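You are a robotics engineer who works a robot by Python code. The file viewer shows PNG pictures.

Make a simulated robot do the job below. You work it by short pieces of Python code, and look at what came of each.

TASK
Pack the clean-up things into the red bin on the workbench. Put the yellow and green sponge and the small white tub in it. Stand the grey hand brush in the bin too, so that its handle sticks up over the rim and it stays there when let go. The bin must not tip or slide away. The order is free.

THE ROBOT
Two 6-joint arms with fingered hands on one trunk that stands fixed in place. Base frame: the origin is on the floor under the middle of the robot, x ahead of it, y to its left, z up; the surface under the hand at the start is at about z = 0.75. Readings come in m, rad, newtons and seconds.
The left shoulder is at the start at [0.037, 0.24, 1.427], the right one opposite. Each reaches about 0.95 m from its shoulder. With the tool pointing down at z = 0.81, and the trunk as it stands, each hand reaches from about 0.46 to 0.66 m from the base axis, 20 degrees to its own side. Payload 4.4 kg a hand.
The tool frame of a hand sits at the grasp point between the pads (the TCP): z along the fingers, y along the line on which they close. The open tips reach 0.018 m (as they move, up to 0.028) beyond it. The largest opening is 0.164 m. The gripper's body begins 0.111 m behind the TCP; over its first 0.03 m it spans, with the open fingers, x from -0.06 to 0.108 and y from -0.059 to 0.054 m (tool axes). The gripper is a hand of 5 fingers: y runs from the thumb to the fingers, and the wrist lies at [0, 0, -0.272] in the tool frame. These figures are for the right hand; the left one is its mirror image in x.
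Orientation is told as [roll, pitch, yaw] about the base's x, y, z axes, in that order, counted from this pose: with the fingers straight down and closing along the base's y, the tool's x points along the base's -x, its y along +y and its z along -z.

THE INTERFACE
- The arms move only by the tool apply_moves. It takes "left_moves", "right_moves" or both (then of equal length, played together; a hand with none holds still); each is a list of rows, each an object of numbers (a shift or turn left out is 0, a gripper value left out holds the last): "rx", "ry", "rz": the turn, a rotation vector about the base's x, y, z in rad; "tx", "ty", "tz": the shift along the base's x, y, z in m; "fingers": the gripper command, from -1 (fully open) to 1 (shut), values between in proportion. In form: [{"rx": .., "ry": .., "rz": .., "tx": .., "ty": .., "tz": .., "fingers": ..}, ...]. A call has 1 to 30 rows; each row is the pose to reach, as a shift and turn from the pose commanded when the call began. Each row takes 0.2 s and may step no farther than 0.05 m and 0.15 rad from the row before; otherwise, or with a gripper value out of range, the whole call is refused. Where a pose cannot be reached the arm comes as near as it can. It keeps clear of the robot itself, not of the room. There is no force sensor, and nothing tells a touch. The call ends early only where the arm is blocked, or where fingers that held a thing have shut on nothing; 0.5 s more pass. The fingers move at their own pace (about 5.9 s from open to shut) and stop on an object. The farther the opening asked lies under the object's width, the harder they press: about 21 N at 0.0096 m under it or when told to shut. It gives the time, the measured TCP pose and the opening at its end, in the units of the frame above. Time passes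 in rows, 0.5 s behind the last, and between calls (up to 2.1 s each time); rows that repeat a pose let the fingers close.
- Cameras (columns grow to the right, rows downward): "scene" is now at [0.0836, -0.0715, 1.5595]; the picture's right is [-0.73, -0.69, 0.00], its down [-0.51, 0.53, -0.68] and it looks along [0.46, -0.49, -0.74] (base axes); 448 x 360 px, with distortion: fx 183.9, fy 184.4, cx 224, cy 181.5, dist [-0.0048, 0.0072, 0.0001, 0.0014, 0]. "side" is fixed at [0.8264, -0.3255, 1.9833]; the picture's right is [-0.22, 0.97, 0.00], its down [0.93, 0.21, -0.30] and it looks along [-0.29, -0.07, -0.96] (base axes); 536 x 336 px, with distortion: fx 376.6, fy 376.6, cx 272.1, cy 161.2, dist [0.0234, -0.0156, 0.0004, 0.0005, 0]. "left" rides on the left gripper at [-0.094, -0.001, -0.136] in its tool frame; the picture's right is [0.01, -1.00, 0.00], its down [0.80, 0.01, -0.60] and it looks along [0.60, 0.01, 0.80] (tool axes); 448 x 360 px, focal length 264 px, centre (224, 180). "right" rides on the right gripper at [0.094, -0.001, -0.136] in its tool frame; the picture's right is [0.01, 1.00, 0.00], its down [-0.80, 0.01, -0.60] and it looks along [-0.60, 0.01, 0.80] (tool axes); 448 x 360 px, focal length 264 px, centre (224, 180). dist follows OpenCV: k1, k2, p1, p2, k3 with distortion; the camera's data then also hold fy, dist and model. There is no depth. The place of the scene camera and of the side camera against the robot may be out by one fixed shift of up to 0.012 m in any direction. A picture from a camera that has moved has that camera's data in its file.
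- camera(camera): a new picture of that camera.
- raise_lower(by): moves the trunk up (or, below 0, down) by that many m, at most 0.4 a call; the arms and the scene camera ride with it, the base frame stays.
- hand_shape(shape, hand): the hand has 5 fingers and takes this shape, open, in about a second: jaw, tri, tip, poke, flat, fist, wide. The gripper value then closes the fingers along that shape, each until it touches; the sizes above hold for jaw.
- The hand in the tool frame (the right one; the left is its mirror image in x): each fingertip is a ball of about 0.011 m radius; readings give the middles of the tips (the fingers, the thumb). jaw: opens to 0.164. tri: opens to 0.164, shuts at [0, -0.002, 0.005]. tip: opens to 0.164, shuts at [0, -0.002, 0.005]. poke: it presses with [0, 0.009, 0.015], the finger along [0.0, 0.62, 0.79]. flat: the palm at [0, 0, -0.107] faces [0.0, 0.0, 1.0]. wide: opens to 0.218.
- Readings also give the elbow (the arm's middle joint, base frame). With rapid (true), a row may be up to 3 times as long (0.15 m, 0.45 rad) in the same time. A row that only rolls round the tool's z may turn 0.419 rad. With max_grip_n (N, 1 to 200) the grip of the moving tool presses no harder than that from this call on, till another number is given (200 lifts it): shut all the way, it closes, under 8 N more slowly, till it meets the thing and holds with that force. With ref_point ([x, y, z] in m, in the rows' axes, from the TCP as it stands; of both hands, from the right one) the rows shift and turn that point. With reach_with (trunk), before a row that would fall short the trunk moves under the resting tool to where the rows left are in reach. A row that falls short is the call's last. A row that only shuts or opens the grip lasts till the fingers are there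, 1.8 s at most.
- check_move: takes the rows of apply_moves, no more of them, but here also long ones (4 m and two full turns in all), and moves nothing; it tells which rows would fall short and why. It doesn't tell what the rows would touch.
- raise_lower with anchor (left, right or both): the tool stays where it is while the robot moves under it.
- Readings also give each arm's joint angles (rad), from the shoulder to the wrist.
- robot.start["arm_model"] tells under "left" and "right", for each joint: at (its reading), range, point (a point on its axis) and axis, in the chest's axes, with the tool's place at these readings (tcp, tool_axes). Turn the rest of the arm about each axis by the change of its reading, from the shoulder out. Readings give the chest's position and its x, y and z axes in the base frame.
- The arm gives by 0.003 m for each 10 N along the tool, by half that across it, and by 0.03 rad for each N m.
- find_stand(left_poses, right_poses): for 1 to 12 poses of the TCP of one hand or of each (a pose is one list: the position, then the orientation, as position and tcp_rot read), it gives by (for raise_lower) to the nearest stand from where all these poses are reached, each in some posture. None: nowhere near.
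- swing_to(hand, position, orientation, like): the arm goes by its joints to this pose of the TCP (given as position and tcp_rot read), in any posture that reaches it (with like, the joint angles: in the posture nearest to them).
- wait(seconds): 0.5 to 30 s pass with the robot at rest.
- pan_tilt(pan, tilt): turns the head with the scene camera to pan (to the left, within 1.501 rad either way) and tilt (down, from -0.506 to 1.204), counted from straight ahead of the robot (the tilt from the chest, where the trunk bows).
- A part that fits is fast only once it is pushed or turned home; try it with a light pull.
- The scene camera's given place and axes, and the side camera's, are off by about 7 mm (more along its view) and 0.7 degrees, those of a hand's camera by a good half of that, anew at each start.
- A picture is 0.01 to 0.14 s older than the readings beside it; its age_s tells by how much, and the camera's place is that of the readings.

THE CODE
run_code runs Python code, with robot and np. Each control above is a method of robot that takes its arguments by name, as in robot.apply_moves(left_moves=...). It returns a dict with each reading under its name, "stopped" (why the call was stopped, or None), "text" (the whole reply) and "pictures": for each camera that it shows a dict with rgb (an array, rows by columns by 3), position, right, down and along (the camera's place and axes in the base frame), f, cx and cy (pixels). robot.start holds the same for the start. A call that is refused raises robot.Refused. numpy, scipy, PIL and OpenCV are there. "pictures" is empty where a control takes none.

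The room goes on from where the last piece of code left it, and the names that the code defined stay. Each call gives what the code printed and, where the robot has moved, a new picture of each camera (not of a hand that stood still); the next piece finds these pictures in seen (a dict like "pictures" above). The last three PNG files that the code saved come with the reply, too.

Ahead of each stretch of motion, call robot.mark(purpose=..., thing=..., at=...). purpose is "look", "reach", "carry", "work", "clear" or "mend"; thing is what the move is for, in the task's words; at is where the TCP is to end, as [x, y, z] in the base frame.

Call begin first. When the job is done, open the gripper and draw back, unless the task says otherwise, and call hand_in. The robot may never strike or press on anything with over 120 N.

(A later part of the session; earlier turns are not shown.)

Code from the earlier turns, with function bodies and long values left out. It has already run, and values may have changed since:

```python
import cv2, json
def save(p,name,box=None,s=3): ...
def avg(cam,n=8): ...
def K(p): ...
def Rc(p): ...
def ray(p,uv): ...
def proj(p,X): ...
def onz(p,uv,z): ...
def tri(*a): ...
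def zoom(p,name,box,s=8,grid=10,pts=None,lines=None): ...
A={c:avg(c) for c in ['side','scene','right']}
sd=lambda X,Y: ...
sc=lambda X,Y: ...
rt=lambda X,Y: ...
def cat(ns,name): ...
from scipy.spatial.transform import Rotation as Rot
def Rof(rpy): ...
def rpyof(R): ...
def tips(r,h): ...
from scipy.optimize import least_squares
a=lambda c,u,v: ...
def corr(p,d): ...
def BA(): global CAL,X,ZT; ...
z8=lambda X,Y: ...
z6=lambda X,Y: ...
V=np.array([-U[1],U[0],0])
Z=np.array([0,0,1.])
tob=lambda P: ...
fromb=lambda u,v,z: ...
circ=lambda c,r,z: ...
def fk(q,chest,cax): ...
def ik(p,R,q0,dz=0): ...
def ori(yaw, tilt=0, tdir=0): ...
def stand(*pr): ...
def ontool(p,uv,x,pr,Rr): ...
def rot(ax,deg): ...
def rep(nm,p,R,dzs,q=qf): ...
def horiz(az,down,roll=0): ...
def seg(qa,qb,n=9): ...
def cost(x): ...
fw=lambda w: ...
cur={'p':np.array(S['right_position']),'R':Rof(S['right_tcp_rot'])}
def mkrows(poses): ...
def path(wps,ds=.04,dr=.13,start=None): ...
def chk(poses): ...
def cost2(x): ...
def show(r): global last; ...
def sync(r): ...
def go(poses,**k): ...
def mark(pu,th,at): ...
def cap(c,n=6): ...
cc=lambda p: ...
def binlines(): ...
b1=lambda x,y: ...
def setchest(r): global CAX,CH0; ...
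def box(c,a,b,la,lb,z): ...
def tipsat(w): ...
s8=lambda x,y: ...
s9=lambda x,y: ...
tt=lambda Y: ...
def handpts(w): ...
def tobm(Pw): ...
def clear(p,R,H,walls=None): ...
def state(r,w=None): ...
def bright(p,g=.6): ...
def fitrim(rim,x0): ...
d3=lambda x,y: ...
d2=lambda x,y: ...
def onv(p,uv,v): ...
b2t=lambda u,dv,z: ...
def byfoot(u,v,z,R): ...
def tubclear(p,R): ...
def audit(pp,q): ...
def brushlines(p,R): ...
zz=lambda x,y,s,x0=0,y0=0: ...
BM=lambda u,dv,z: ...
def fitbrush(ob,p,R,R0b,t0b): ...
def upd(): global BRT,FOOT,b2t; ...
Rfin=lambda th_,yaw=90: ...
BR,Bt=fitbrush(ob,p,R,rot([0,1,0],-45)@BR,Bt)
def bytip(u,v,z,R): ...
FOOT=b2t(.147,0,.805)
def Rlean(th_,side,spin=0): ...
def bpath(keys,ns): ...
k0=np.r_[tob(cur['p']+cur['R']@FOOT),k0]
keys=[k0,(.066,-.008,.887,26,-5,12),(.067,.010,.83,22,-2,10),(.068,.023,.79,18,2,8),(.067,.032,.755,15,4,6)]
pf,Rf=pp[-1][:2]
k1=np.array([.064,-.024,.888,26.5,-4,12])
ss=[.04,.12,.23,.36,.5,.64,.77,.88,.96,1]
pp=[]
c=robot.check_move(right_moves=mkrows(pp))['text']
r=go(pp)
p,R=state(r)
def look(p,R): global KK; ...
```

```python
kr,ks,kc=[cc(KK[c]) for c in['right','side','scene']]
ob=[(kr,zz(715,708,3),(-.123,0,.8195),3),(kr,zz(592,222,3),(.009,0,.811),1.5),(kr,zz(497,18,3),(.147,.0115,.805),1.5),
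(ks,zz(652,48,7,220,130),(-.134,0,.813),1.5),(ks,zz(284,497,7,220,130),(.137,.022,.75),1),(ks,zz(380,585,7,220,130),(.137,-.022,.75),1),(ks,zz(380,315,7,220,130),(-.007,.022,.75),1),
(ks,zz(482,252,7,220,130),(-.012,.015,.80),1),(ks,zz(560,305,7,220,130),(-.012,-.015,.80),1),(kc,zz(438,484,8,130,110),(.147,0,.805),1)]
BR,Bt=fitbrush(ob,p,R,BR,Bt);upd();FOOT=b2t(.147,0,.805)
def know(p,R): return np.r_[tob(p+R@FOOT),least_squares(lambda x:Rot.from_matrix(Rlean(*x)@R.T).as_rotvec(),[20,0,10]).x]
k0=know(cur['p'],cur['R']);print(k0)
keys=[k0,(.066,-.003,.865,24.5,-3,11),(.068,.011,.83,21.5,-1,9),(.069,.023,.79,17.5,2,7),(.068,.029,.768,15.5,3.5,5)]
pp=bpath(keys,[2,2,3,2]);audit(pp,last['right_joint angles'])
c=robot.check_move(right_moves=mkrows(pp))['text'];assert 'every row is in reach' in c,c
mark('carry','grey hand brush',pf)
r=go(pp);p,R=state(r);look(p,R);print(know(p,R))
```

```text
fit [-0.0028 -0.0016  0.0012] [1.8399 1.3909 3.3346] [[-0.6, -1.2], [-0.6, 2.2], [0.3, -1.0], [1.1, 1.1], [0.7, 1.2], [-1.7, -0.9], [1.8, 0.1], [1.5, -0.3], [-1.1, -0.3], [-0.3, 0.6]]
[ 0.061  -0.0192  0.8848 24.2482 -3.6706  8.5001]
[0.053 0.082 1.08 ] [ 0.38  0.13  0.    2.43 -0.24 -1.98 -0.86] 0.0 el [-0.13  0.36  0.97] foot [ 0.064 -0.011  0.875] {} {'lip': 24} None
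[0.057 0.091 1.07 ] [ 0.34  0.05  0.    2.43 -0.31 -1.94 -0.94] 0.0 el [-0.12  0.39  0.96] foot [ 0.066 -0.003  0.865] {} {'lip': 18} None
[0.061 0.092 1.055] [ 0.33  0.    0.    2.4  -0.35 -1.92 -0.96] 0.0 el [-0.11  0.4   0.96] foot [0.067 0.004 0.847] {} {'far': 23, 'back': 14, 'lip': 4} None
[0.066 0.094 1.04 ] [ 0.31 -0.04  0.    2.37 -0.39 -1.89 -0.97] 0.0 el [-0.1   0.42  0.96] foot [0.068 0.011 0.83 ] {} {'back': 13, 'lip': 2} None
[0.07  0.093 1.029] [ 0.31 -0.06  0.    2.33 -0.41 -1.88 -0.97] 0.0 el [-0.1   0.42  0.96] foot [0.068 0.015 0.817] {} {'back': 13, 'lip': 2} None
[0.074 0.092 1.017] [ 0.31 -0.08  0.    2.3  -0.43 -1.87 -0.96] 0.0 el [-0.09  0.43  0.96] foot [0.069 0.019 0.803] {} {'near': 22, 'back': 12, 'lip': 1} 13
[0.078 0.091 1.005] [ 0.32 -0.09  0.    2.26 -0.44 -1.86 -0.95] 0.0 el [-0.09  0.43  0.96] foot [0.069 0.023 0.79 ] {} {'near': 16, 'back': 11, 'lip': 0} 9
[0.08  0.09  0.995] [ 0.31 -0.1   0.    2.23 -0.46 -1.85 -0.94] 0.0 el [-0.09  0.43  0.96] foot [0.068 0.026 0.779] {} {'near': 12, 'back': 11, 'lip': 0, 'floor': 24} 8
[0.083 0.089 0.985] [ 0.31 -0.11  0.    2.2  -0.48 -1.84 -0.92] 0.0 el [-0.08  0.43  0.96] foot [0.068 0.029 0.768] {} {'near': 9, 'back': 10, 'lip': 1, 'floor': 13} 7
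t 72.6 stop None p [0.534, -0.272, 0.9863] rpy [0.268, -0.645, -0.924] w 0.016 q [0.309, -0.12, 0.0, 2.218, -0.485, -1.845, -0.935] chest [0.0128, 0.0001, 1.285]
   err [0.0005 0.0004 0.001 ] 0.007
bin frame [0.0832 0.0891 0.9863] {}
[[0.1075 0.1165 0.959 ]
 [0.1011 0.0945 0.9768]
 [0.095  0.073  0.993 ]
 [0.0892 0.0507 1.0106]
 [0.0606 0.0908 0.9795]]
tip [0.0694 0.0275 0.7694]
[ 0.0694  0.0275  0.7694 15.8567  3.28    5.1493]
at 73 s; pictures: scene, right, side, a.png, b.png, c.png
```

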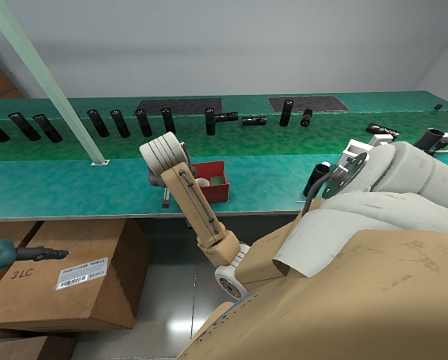

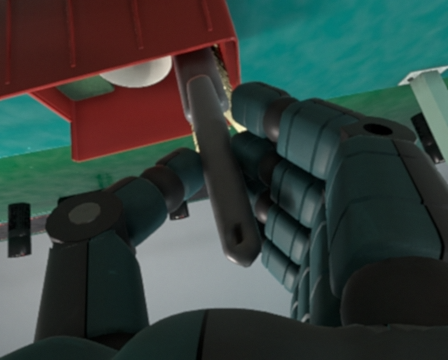

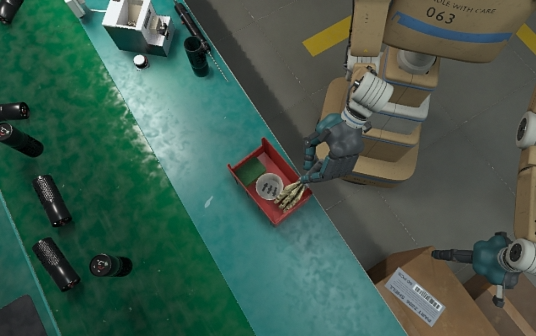

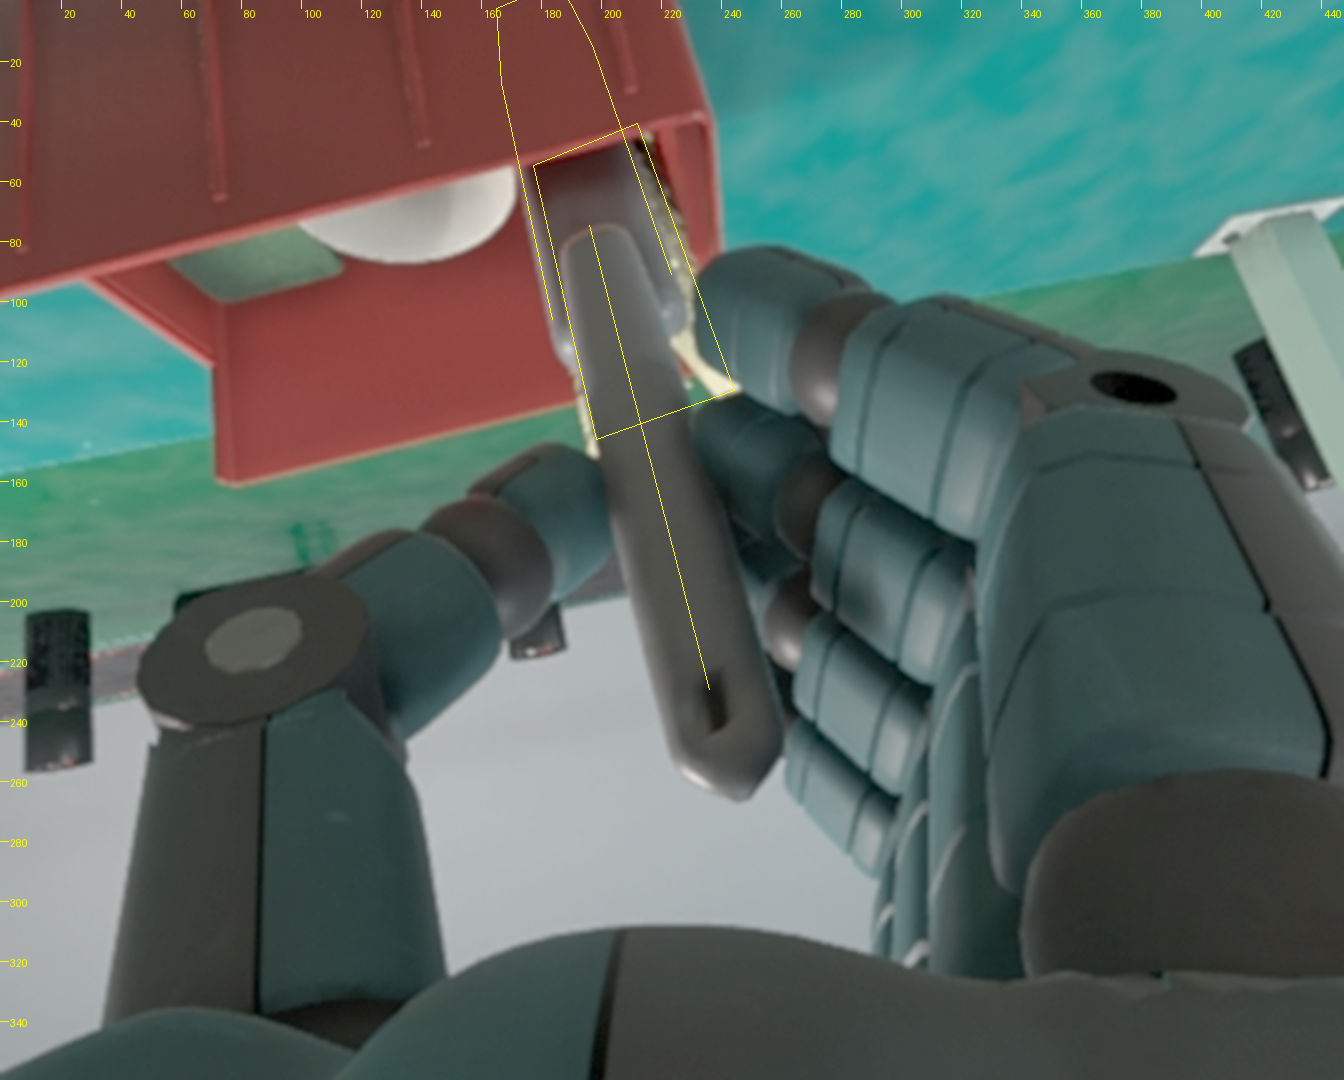

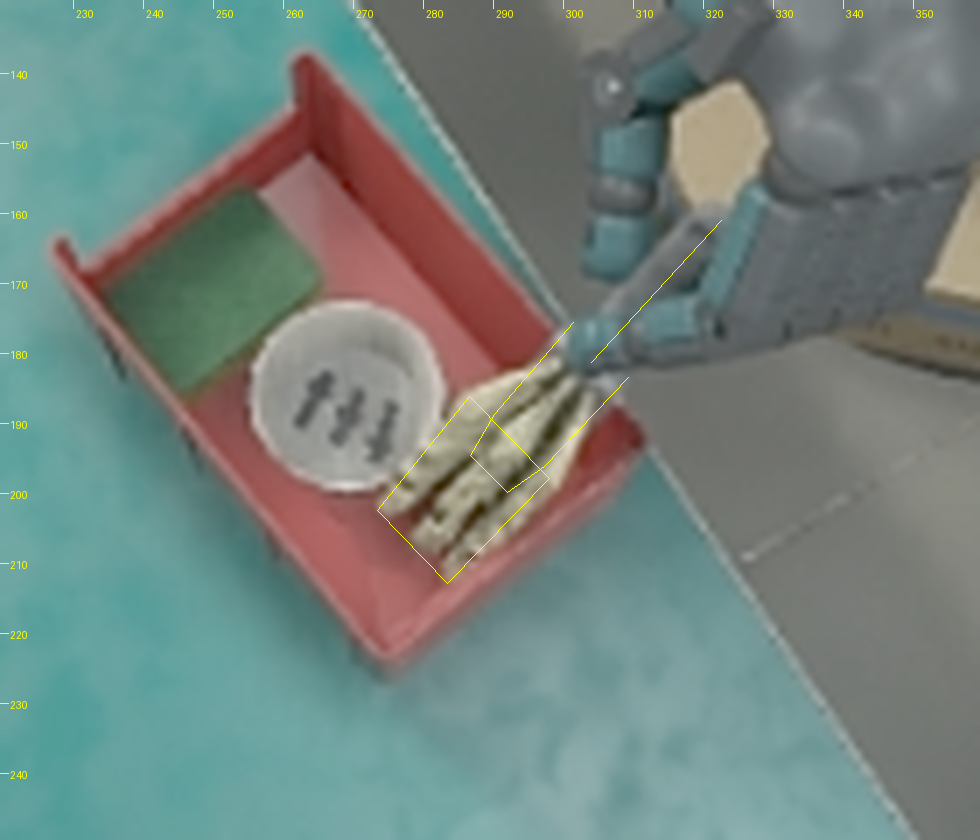

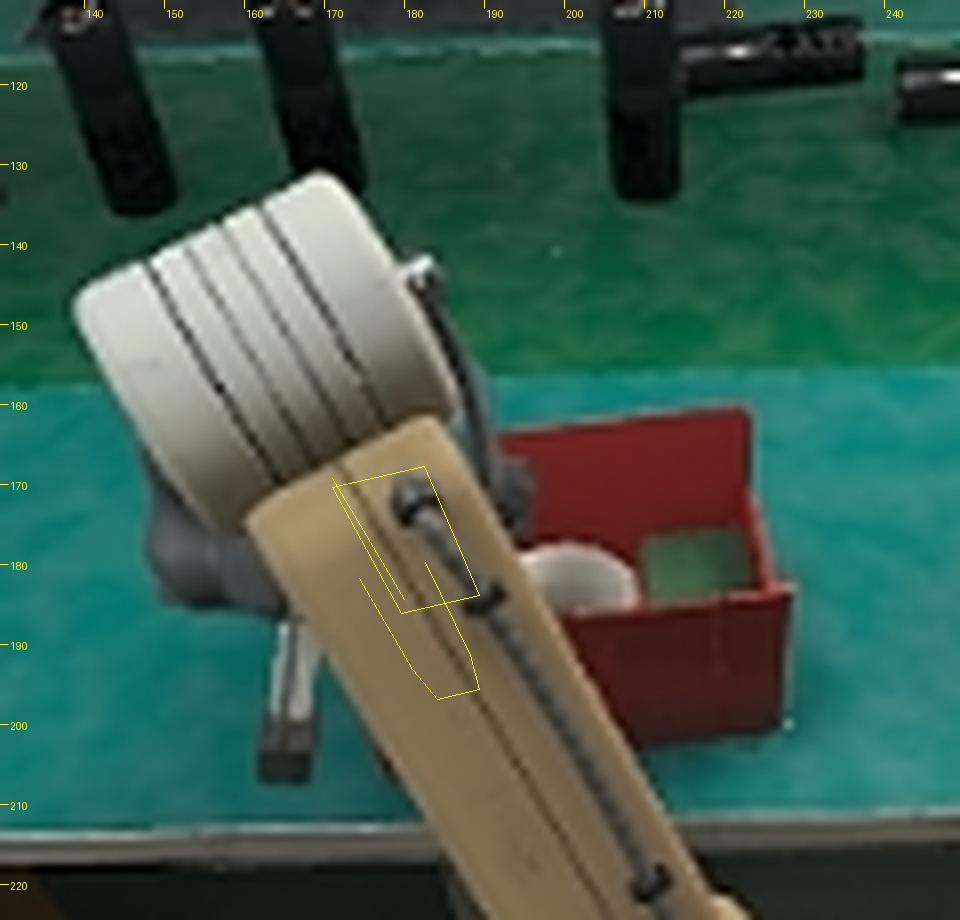

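```python
k0=know(cur['p'],cur['R'])
pp=bpath([k0,(.0665,.033,.757,15.2,4.4,5),(.066,.034,.753,15.2,4.6,5)],[2,2]);audit(pp,last['right_joint angles'])
pf,Rf=pp[-1][:2]
pp+=[(pf,Rf,.062)]
c=robot.check_move(right_moves=mkrows(pp))['text'];assert 'every row is in reach' in c,c
mark('carry','grey hand brush',pf)
r=go(pp);p,R=state(r);look(p,R);print(r['right_fingertips'])
```

```text
[0.084 0.091 0.98 ] [ 0.3  -0.13  0.    2.19 -0.49 -1.83 -0.93] 0.0 el [-0.08  0.44  0.96] foot [0.067 0.031 0.762] {} {'near': 5, 'back': 10, 'lip': -1, 'floor': 7} 5
[0.085 0.092 0.974] [ 0.3  -0.15  0.    2.18 -0.51 -1.81 -0.94] 0.0 el [-0.08  0.45  0.96] foot [0.066 0.033 0.757] {} {'near': 3, 'back': 9, 'lip': -2, 'floor': 2} 5
[0.085 0.093 0.972] [ 0.29 -0.15  0.    2.18 -0.51 -1.8  -0.94] 0.0 el [-0.08  0.45  0.96] foot [0.066 0.033 0.755] {} {'near': 2, 'back': 9, 'lip': -2, 'floor': 0} 5
[0.085 0.093 0.97 ] [ 0.29 -0.16  0.    2.17 -0.52 -1.79 -0.94] 0.0 el [-0.08  0.45  0.96] foot [0.066 0.034 0.753] {} {'near': 0, 'back': 9, 'lip': -1, 'floor': -2} 4
Traceback (most recent call last):
  File "code47", line 6, in <module>
    c=robot.check_move(right_moves=mkrows(pp))['text'];assert 'every row is in reach' in c,c
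                                                              ^^^^^^^^^^^^^^^^^^^^^^^^^^^^
AssertionError: right hand would fall short: row 2, 3, 4, 5 (row 2: the arm would meet the robot's body; short by 0.007 m and 0.017 rad; the last pose is in reach with the trunk moved by -0.05 m; with reach_with the robot looks for a place from which the rows are in reach)
right fingertips at the last pose, as now bent (base frame): [[0.524, -0.232, 0.943], [0.539, -0.251, 0.961], [0.552, -0.268, 0.977], [0.567, -0.287, 0.995], [0.517, -0.286, 0.965]]
at 73 s; pictures: scene, side
```

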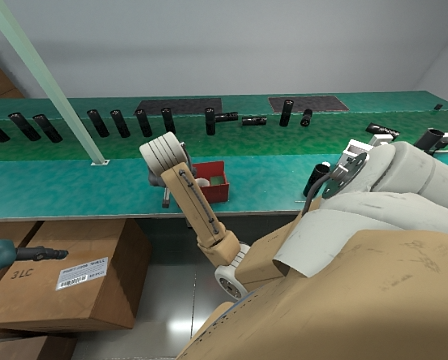

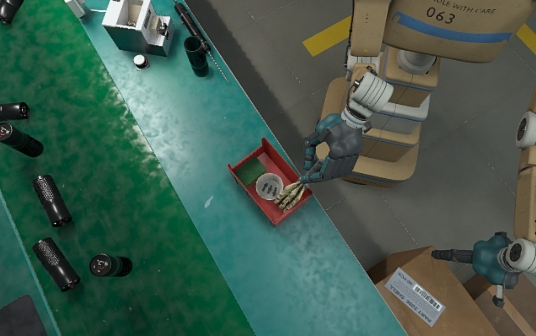

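```python
for kf in [(.067,.0345,.753,14.4,3.8,5.5),(.067,.035,.753,14,3.5,6),(.067,.0355,.753,13.5,3.3,6.5)]:
    kf=np.array(kf);km=k0+(kf-k0)*.8
    pp=bpath([k0,km,kf],[2,2]);pf,Rf=pp[-1][:2];pp+=[(pf,Rf,.064)]
    c=robot.check_move(right_moves=mkrows(pp))['text']
    if 'every row is in reach' in c: break
assert 'every row is in reach' in c,c
print(kf);audit(pp[-2:-1],last['right_joint angles'])
mark('carry','grey hand brush',pf)
r=go(pp);p,R=state(r);look(p,R);print(r['right_fingertips'])
```

```text
[ 0.067   0.0345  0.753  14.4     3.8     5.5   ]
[0.083 0.091 0.971] [ 0.3  -0.11  0.    2.18 -0.46 -1.83 -0.92] 0.0 el [-0.09  0.44  0.96] foot [0.067 0.035 0.753] {} {'near': 1, 'back': 9, 'lip': -1, 'floor': -2} 5
t 74.9 stop None p [0.5333, -0.2712, 0.9724] rpy [0.249, -0.621, -0.906] w 0.0641 q [0.293, -0.11, 0.0, 2.197, -0.457, -1.84, -0.923] chest [0.0125, 0.0002, 1.285]
   err [0.0007 0.0002 0.0011] 0.003
bin frame [0.0834 0.0901 0.9724] {}
[[0.1347 0.1148 0.9504]
 [0.1285 0.0929 0.9676]
 [0.123  0.0696 0.983 ]
 [0.1169 0.0477 1.0007]
 [0.0378 0.0932 0.961 ]]
tip [0.0682 0.0343 0.754 ]
[[0.0426, 0.043, 0.0074], [0.0141, 0.0427, 0.0066], [-0.0143, 0.0428, 0.008], [-0.0431, 0.0426, 0.0068], [-0.0002, -0.047, 0.0026]]
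at 75 s; pictures: scene, right, side, a.png, b.png, c.png
```

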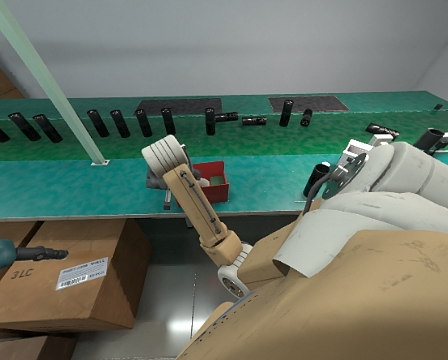

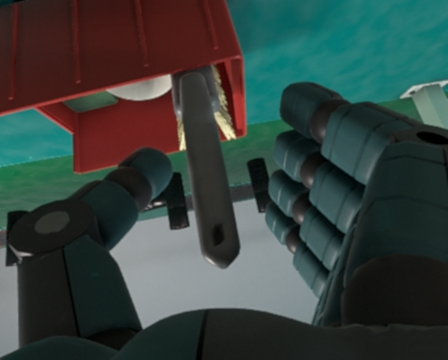

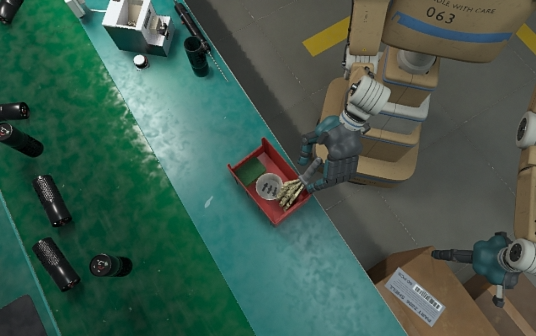

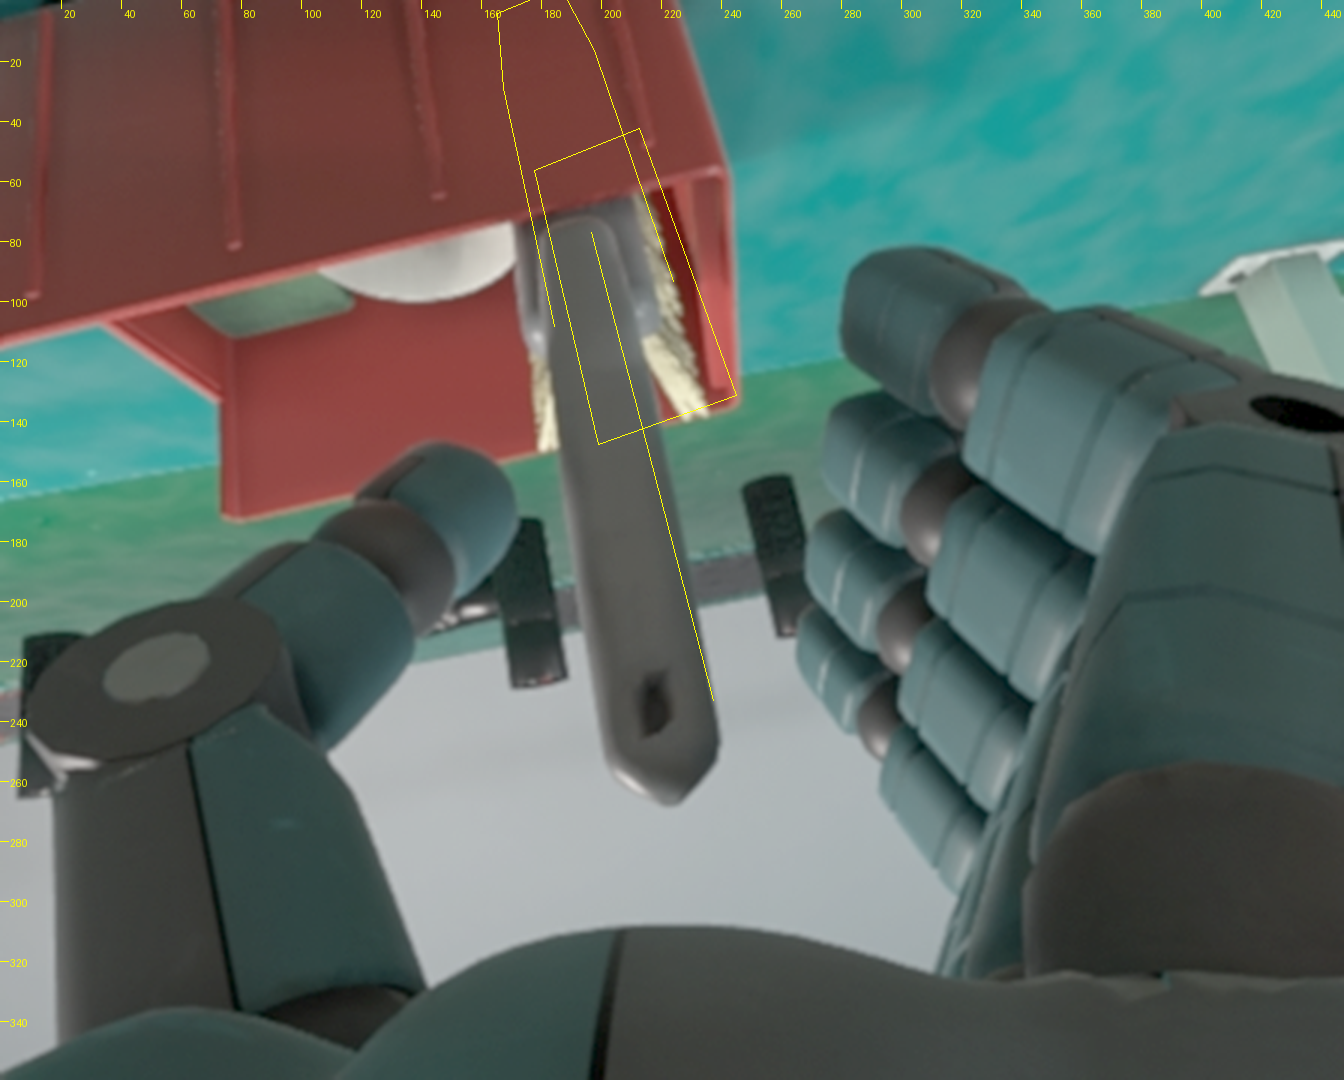

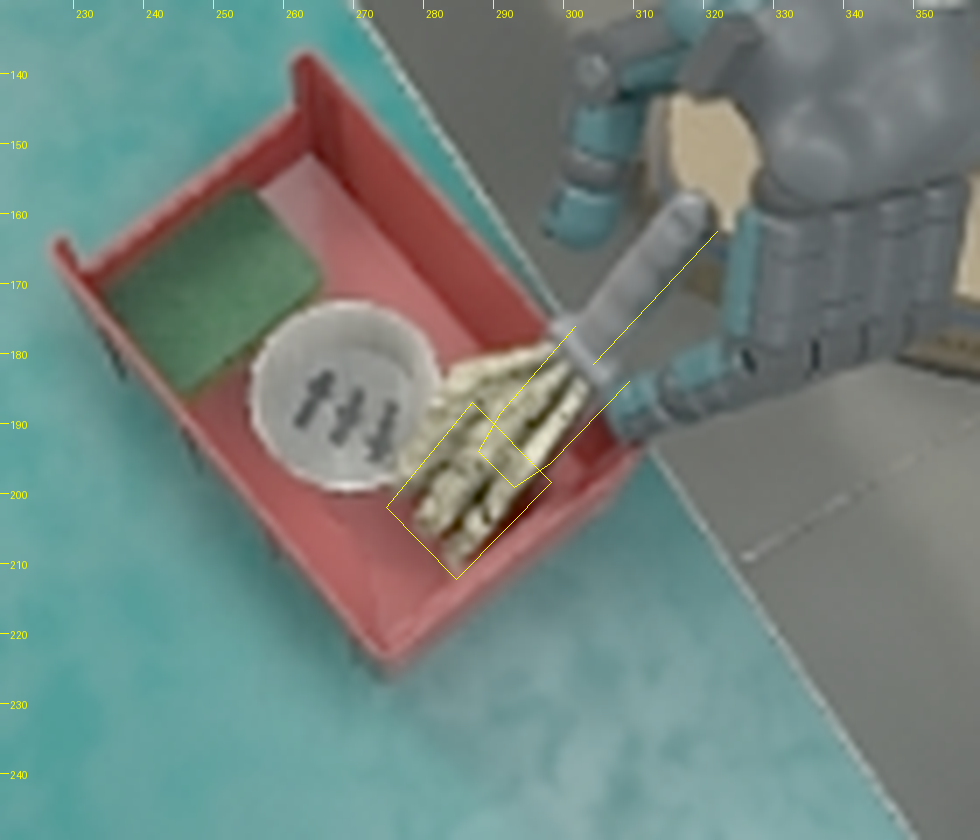

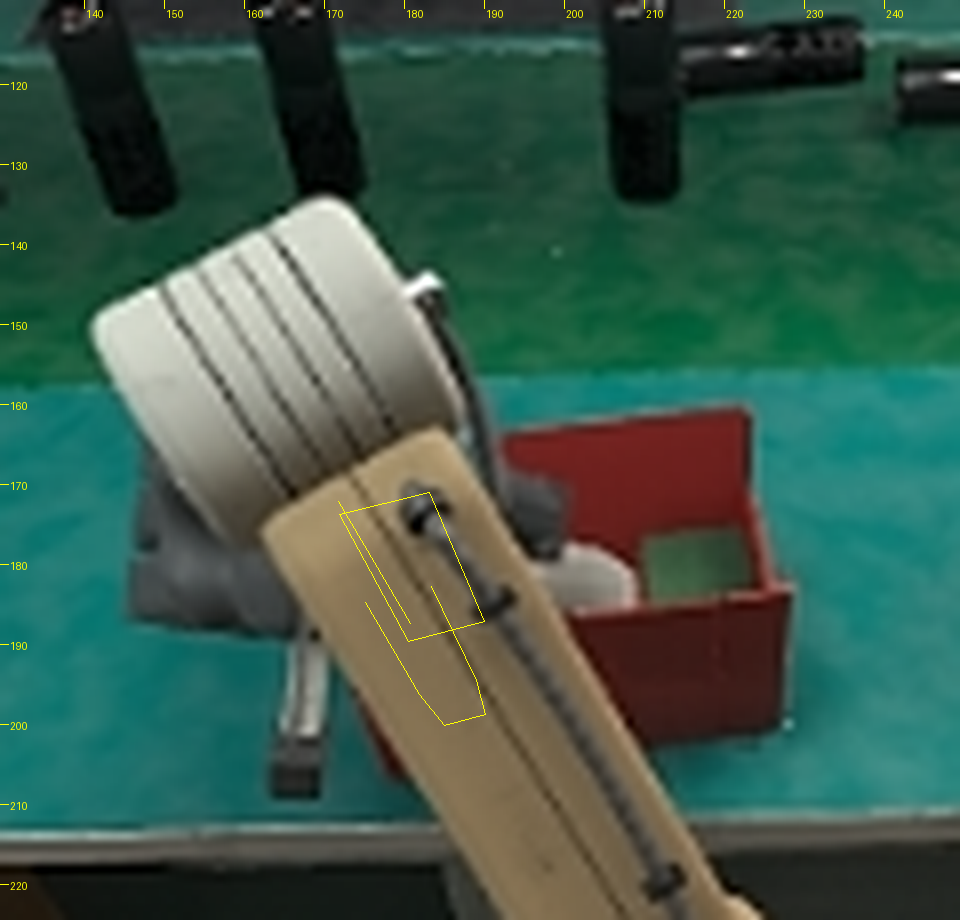

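```python
kr,ks=cc(KK['right']),cc(KK['side'])
top,e=tri((kr,zz(668,785,3)),(ks,zz(692,205,7,220,130)));print('handle top',tob(top),e)
foot=fromb(.068,.028,.756);AXP=np.array([foot+(top-foot)*s for s in np.linspace(.55,1,20)])
def hc(p,R,w):
    H=handpts(w);Pw=p+H[:,:3]@R.T;return round(float((np.linalg.norm(Pw[:,None]-AXP[None],axis=2)-H[:,3:4]-.011).min()),3)
cl=[hc(p+Z*d,R,.064) for d in np.linspace(0,.18,10)];print(cl);assert min(cl)>.008
before=KK['side']
pp=[(cur['p']+Z*d,cur['R'],.164) for d in(.003,.008,.015,.023,.031,.04)]
c=robot.check_move(right_moves=mkrows(pp))['text'];assert 'every row is in reach' in c,c
mark('clear','grey hand brush',cur['p']+Z*.2)
go(pp)
r=show(robot.raise_lower(by=.16));sync(r);setchest(r);print(hc(cur['p'],cur['R'],r['right_width']))
E={c:cap(c) for c in['right','side','scene']}
zoom(bright(cc(before)),'t1.png',(220,130,340,240),6,pts=[top]);zoom(bright(cc(E['side'])),'t2.png',(220,130,340,240),6,pts=[top],lines=binlines()[1:2]);cat(['t1.png','t2.png'],'a.png')
zoom(cc(E['scene']),'b.png',(140,140,250,235),9,pts=[top]);zoom(bright(cc(E['right'])),'c.png',(0,0,448,360),2,grid=20,pts=[top])
```

```text
handle top [0.0717 0.1119 1.0231] [0.0009, 0.0009]
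[0.01, 0.011, 0.013, 0.015, 0.02, 0.031, 0.047, 0.064, 0.082, 0.101]
t 76.6 stop None p [0.5323, -0.2711, 1.0122] rpy [0.248, -0.621, -0.905] w 0.1637 q [0.389, -0.063, 0.0, 2.236, -0.443, -1.979, -0.927] chest [0.0127, 0.0001, 1.285]
   err [-0.0003  0.0003  0.0009] 0.003
t 79.1 stop None p [0.5333, -0.271, 1.1714] rpy [0.248, -0.621, -0.905] w 0.1641 q [0.38, -0.07, 0.0, 2.224, -0.447, -1.969, -0.927] chest [0.0092, 0.0, 1.4452]
0.129
at 79 s; pictures: scene, right, left, side, a.png, b.png, c.png
```

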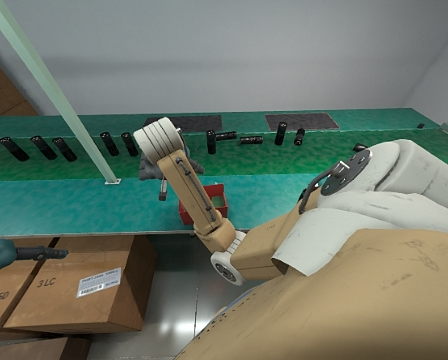

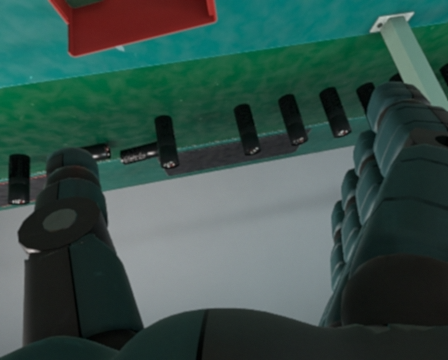

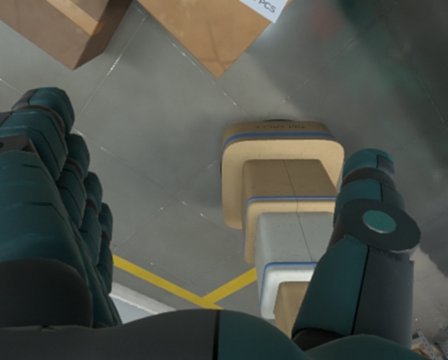

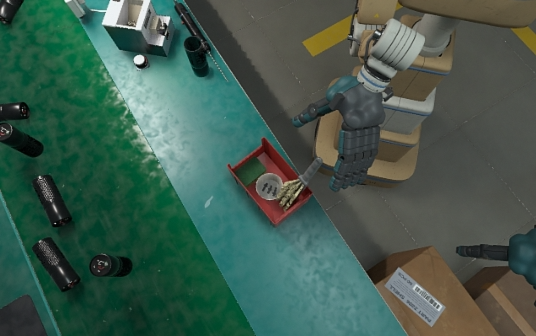

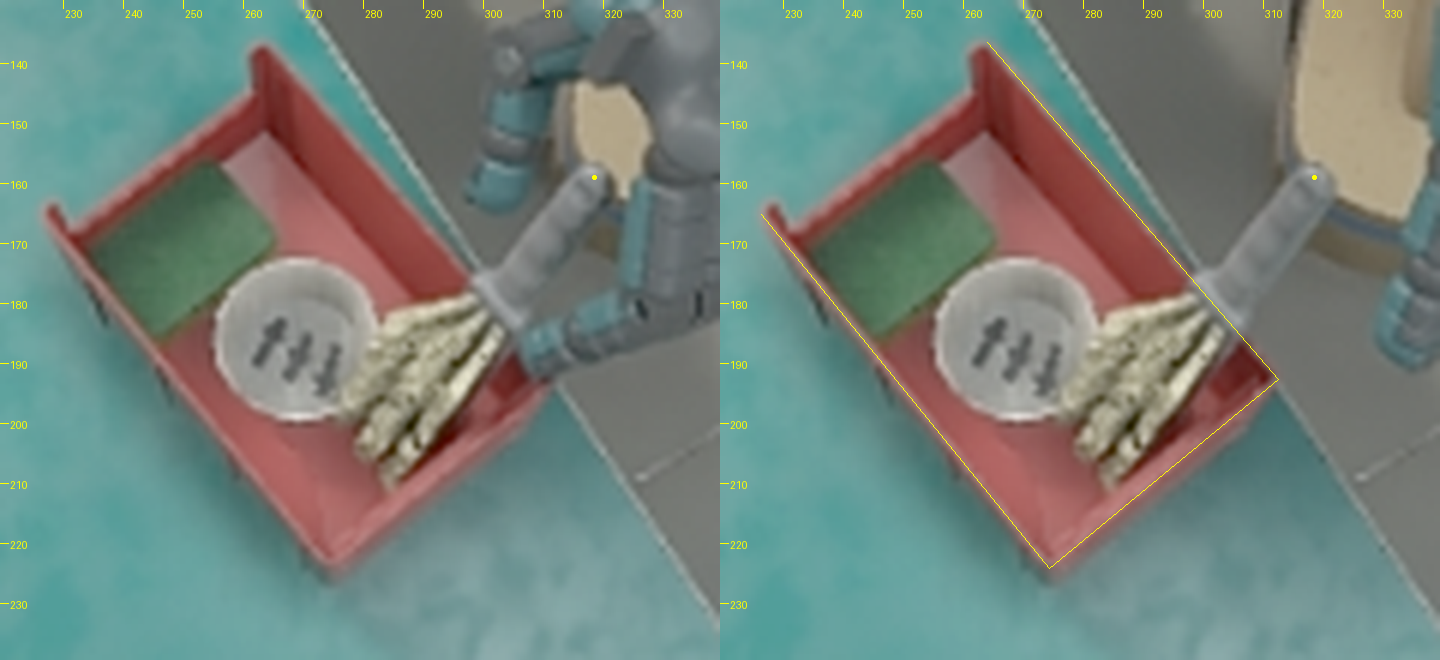

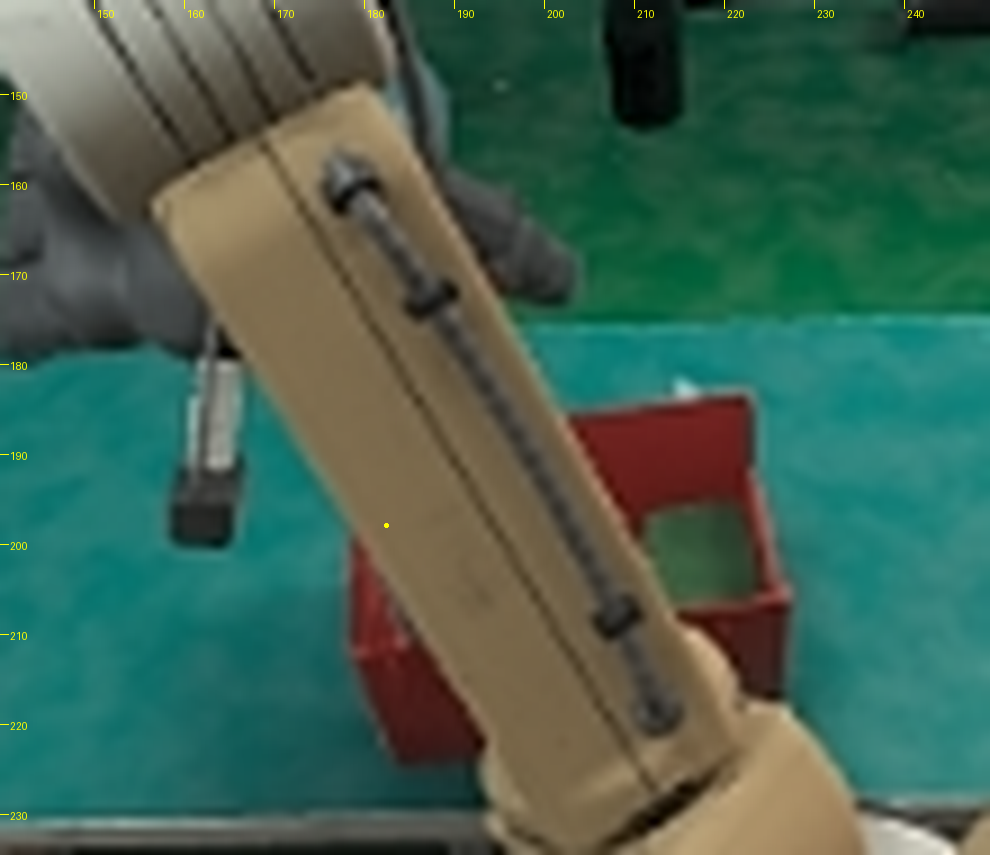

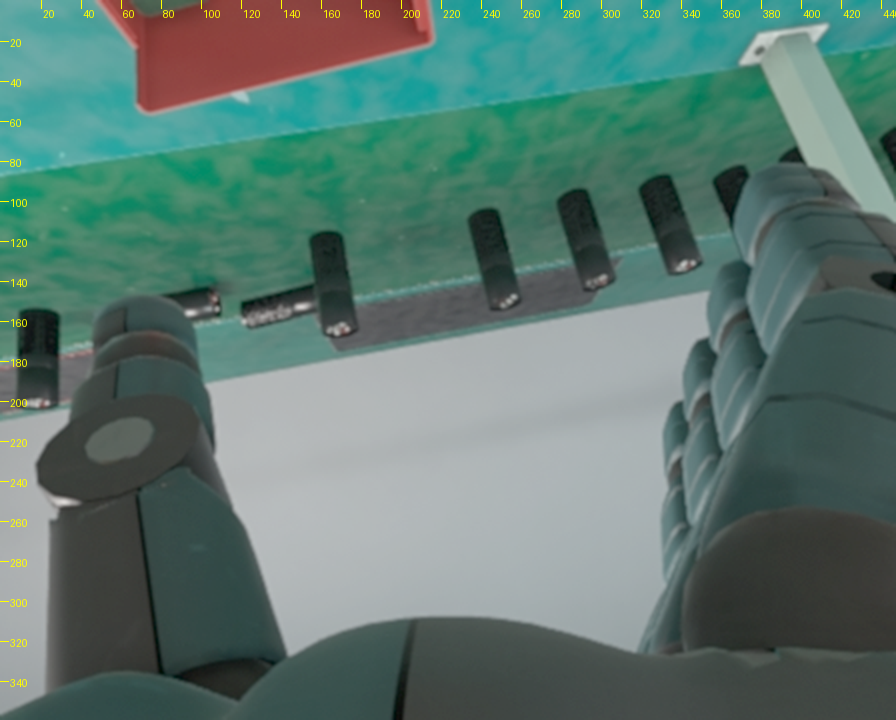

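```python
robot.wait(seconds=3)
F=cap('side')
g=lambda p:cv2.cvtColor(p['rgb'],cv2.COLOR_RGB2GRAY).astype(np.float32)
print('handle shift px',cv2.phaseCorrelate(g(E['side'])[150:186,292:326].copy(),g(F)[150:186,292:326].copy()))
save(A['side'],'t1.png',(0,0,400,336),2);save(F,'t2.png',(0,0,400,336),2);cat(['t1.png','t2.png'],'a.png')
zoom(bright(cc(F)),'b.png',(220,130,340,240),6,pts=[top],lines=binlines()[1:2])
```

```text
handle shift px ((-0.002277426046823905, 0.013916135146324393), 0.9959539148818564)
at 82 s; pictures: scene, side, t2.png, a.png, b.png
```

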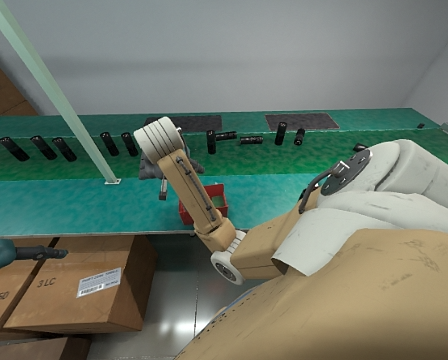

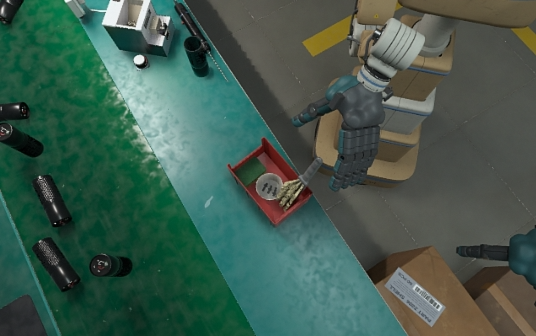

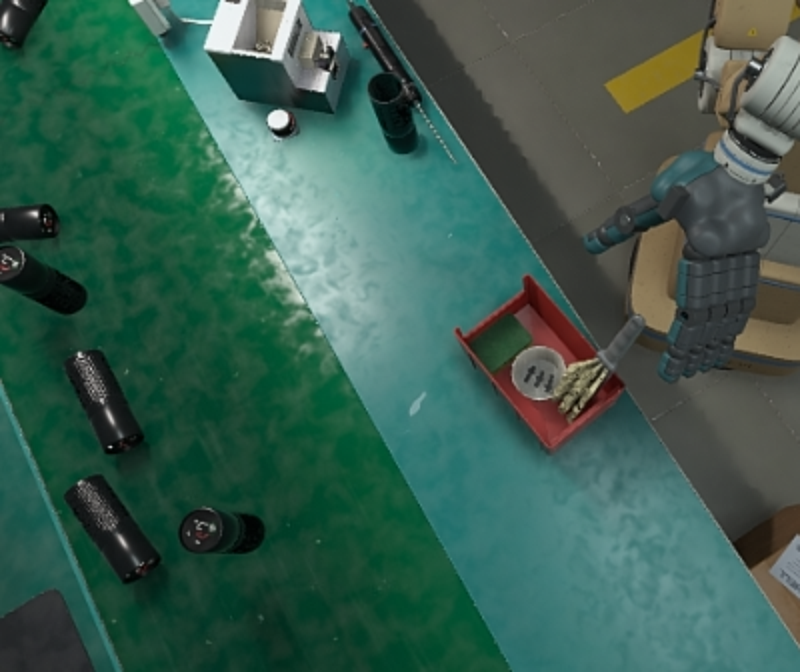

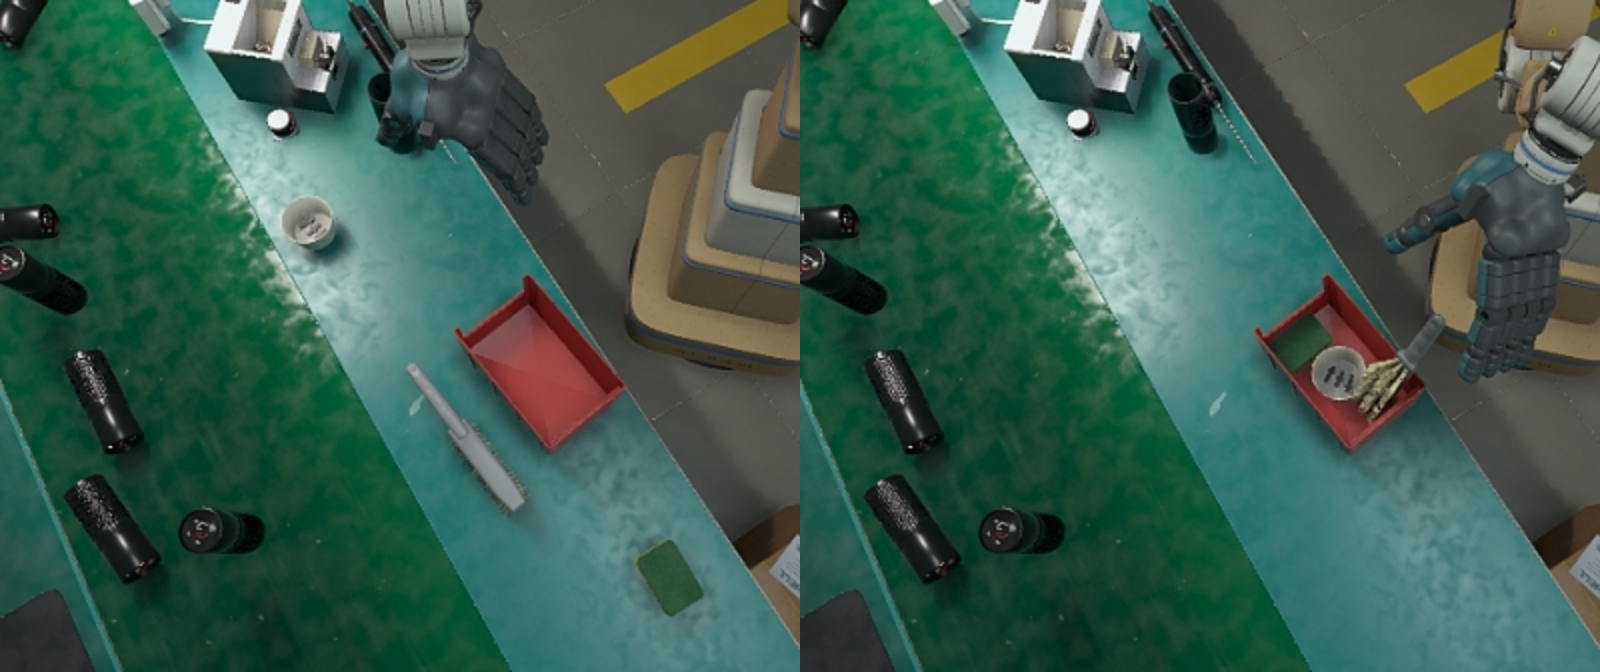

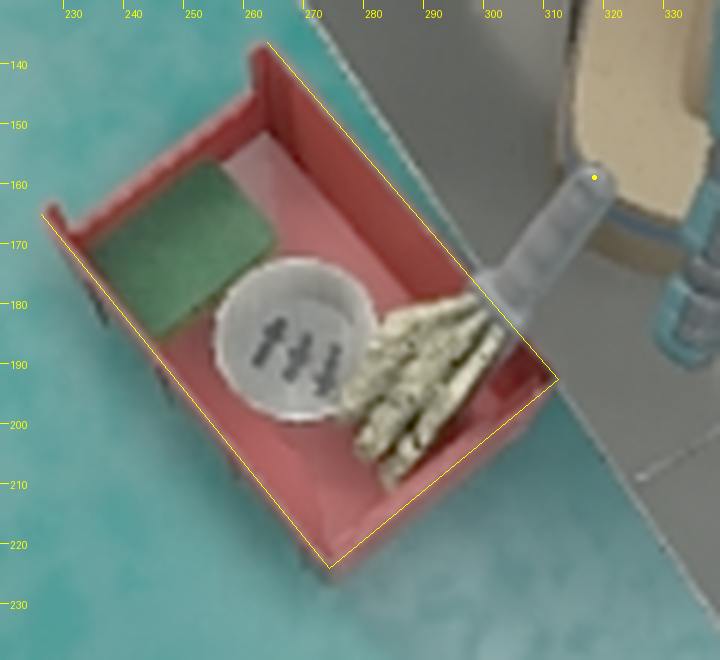

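Request:
hand_in()

```text
Handed in.
```

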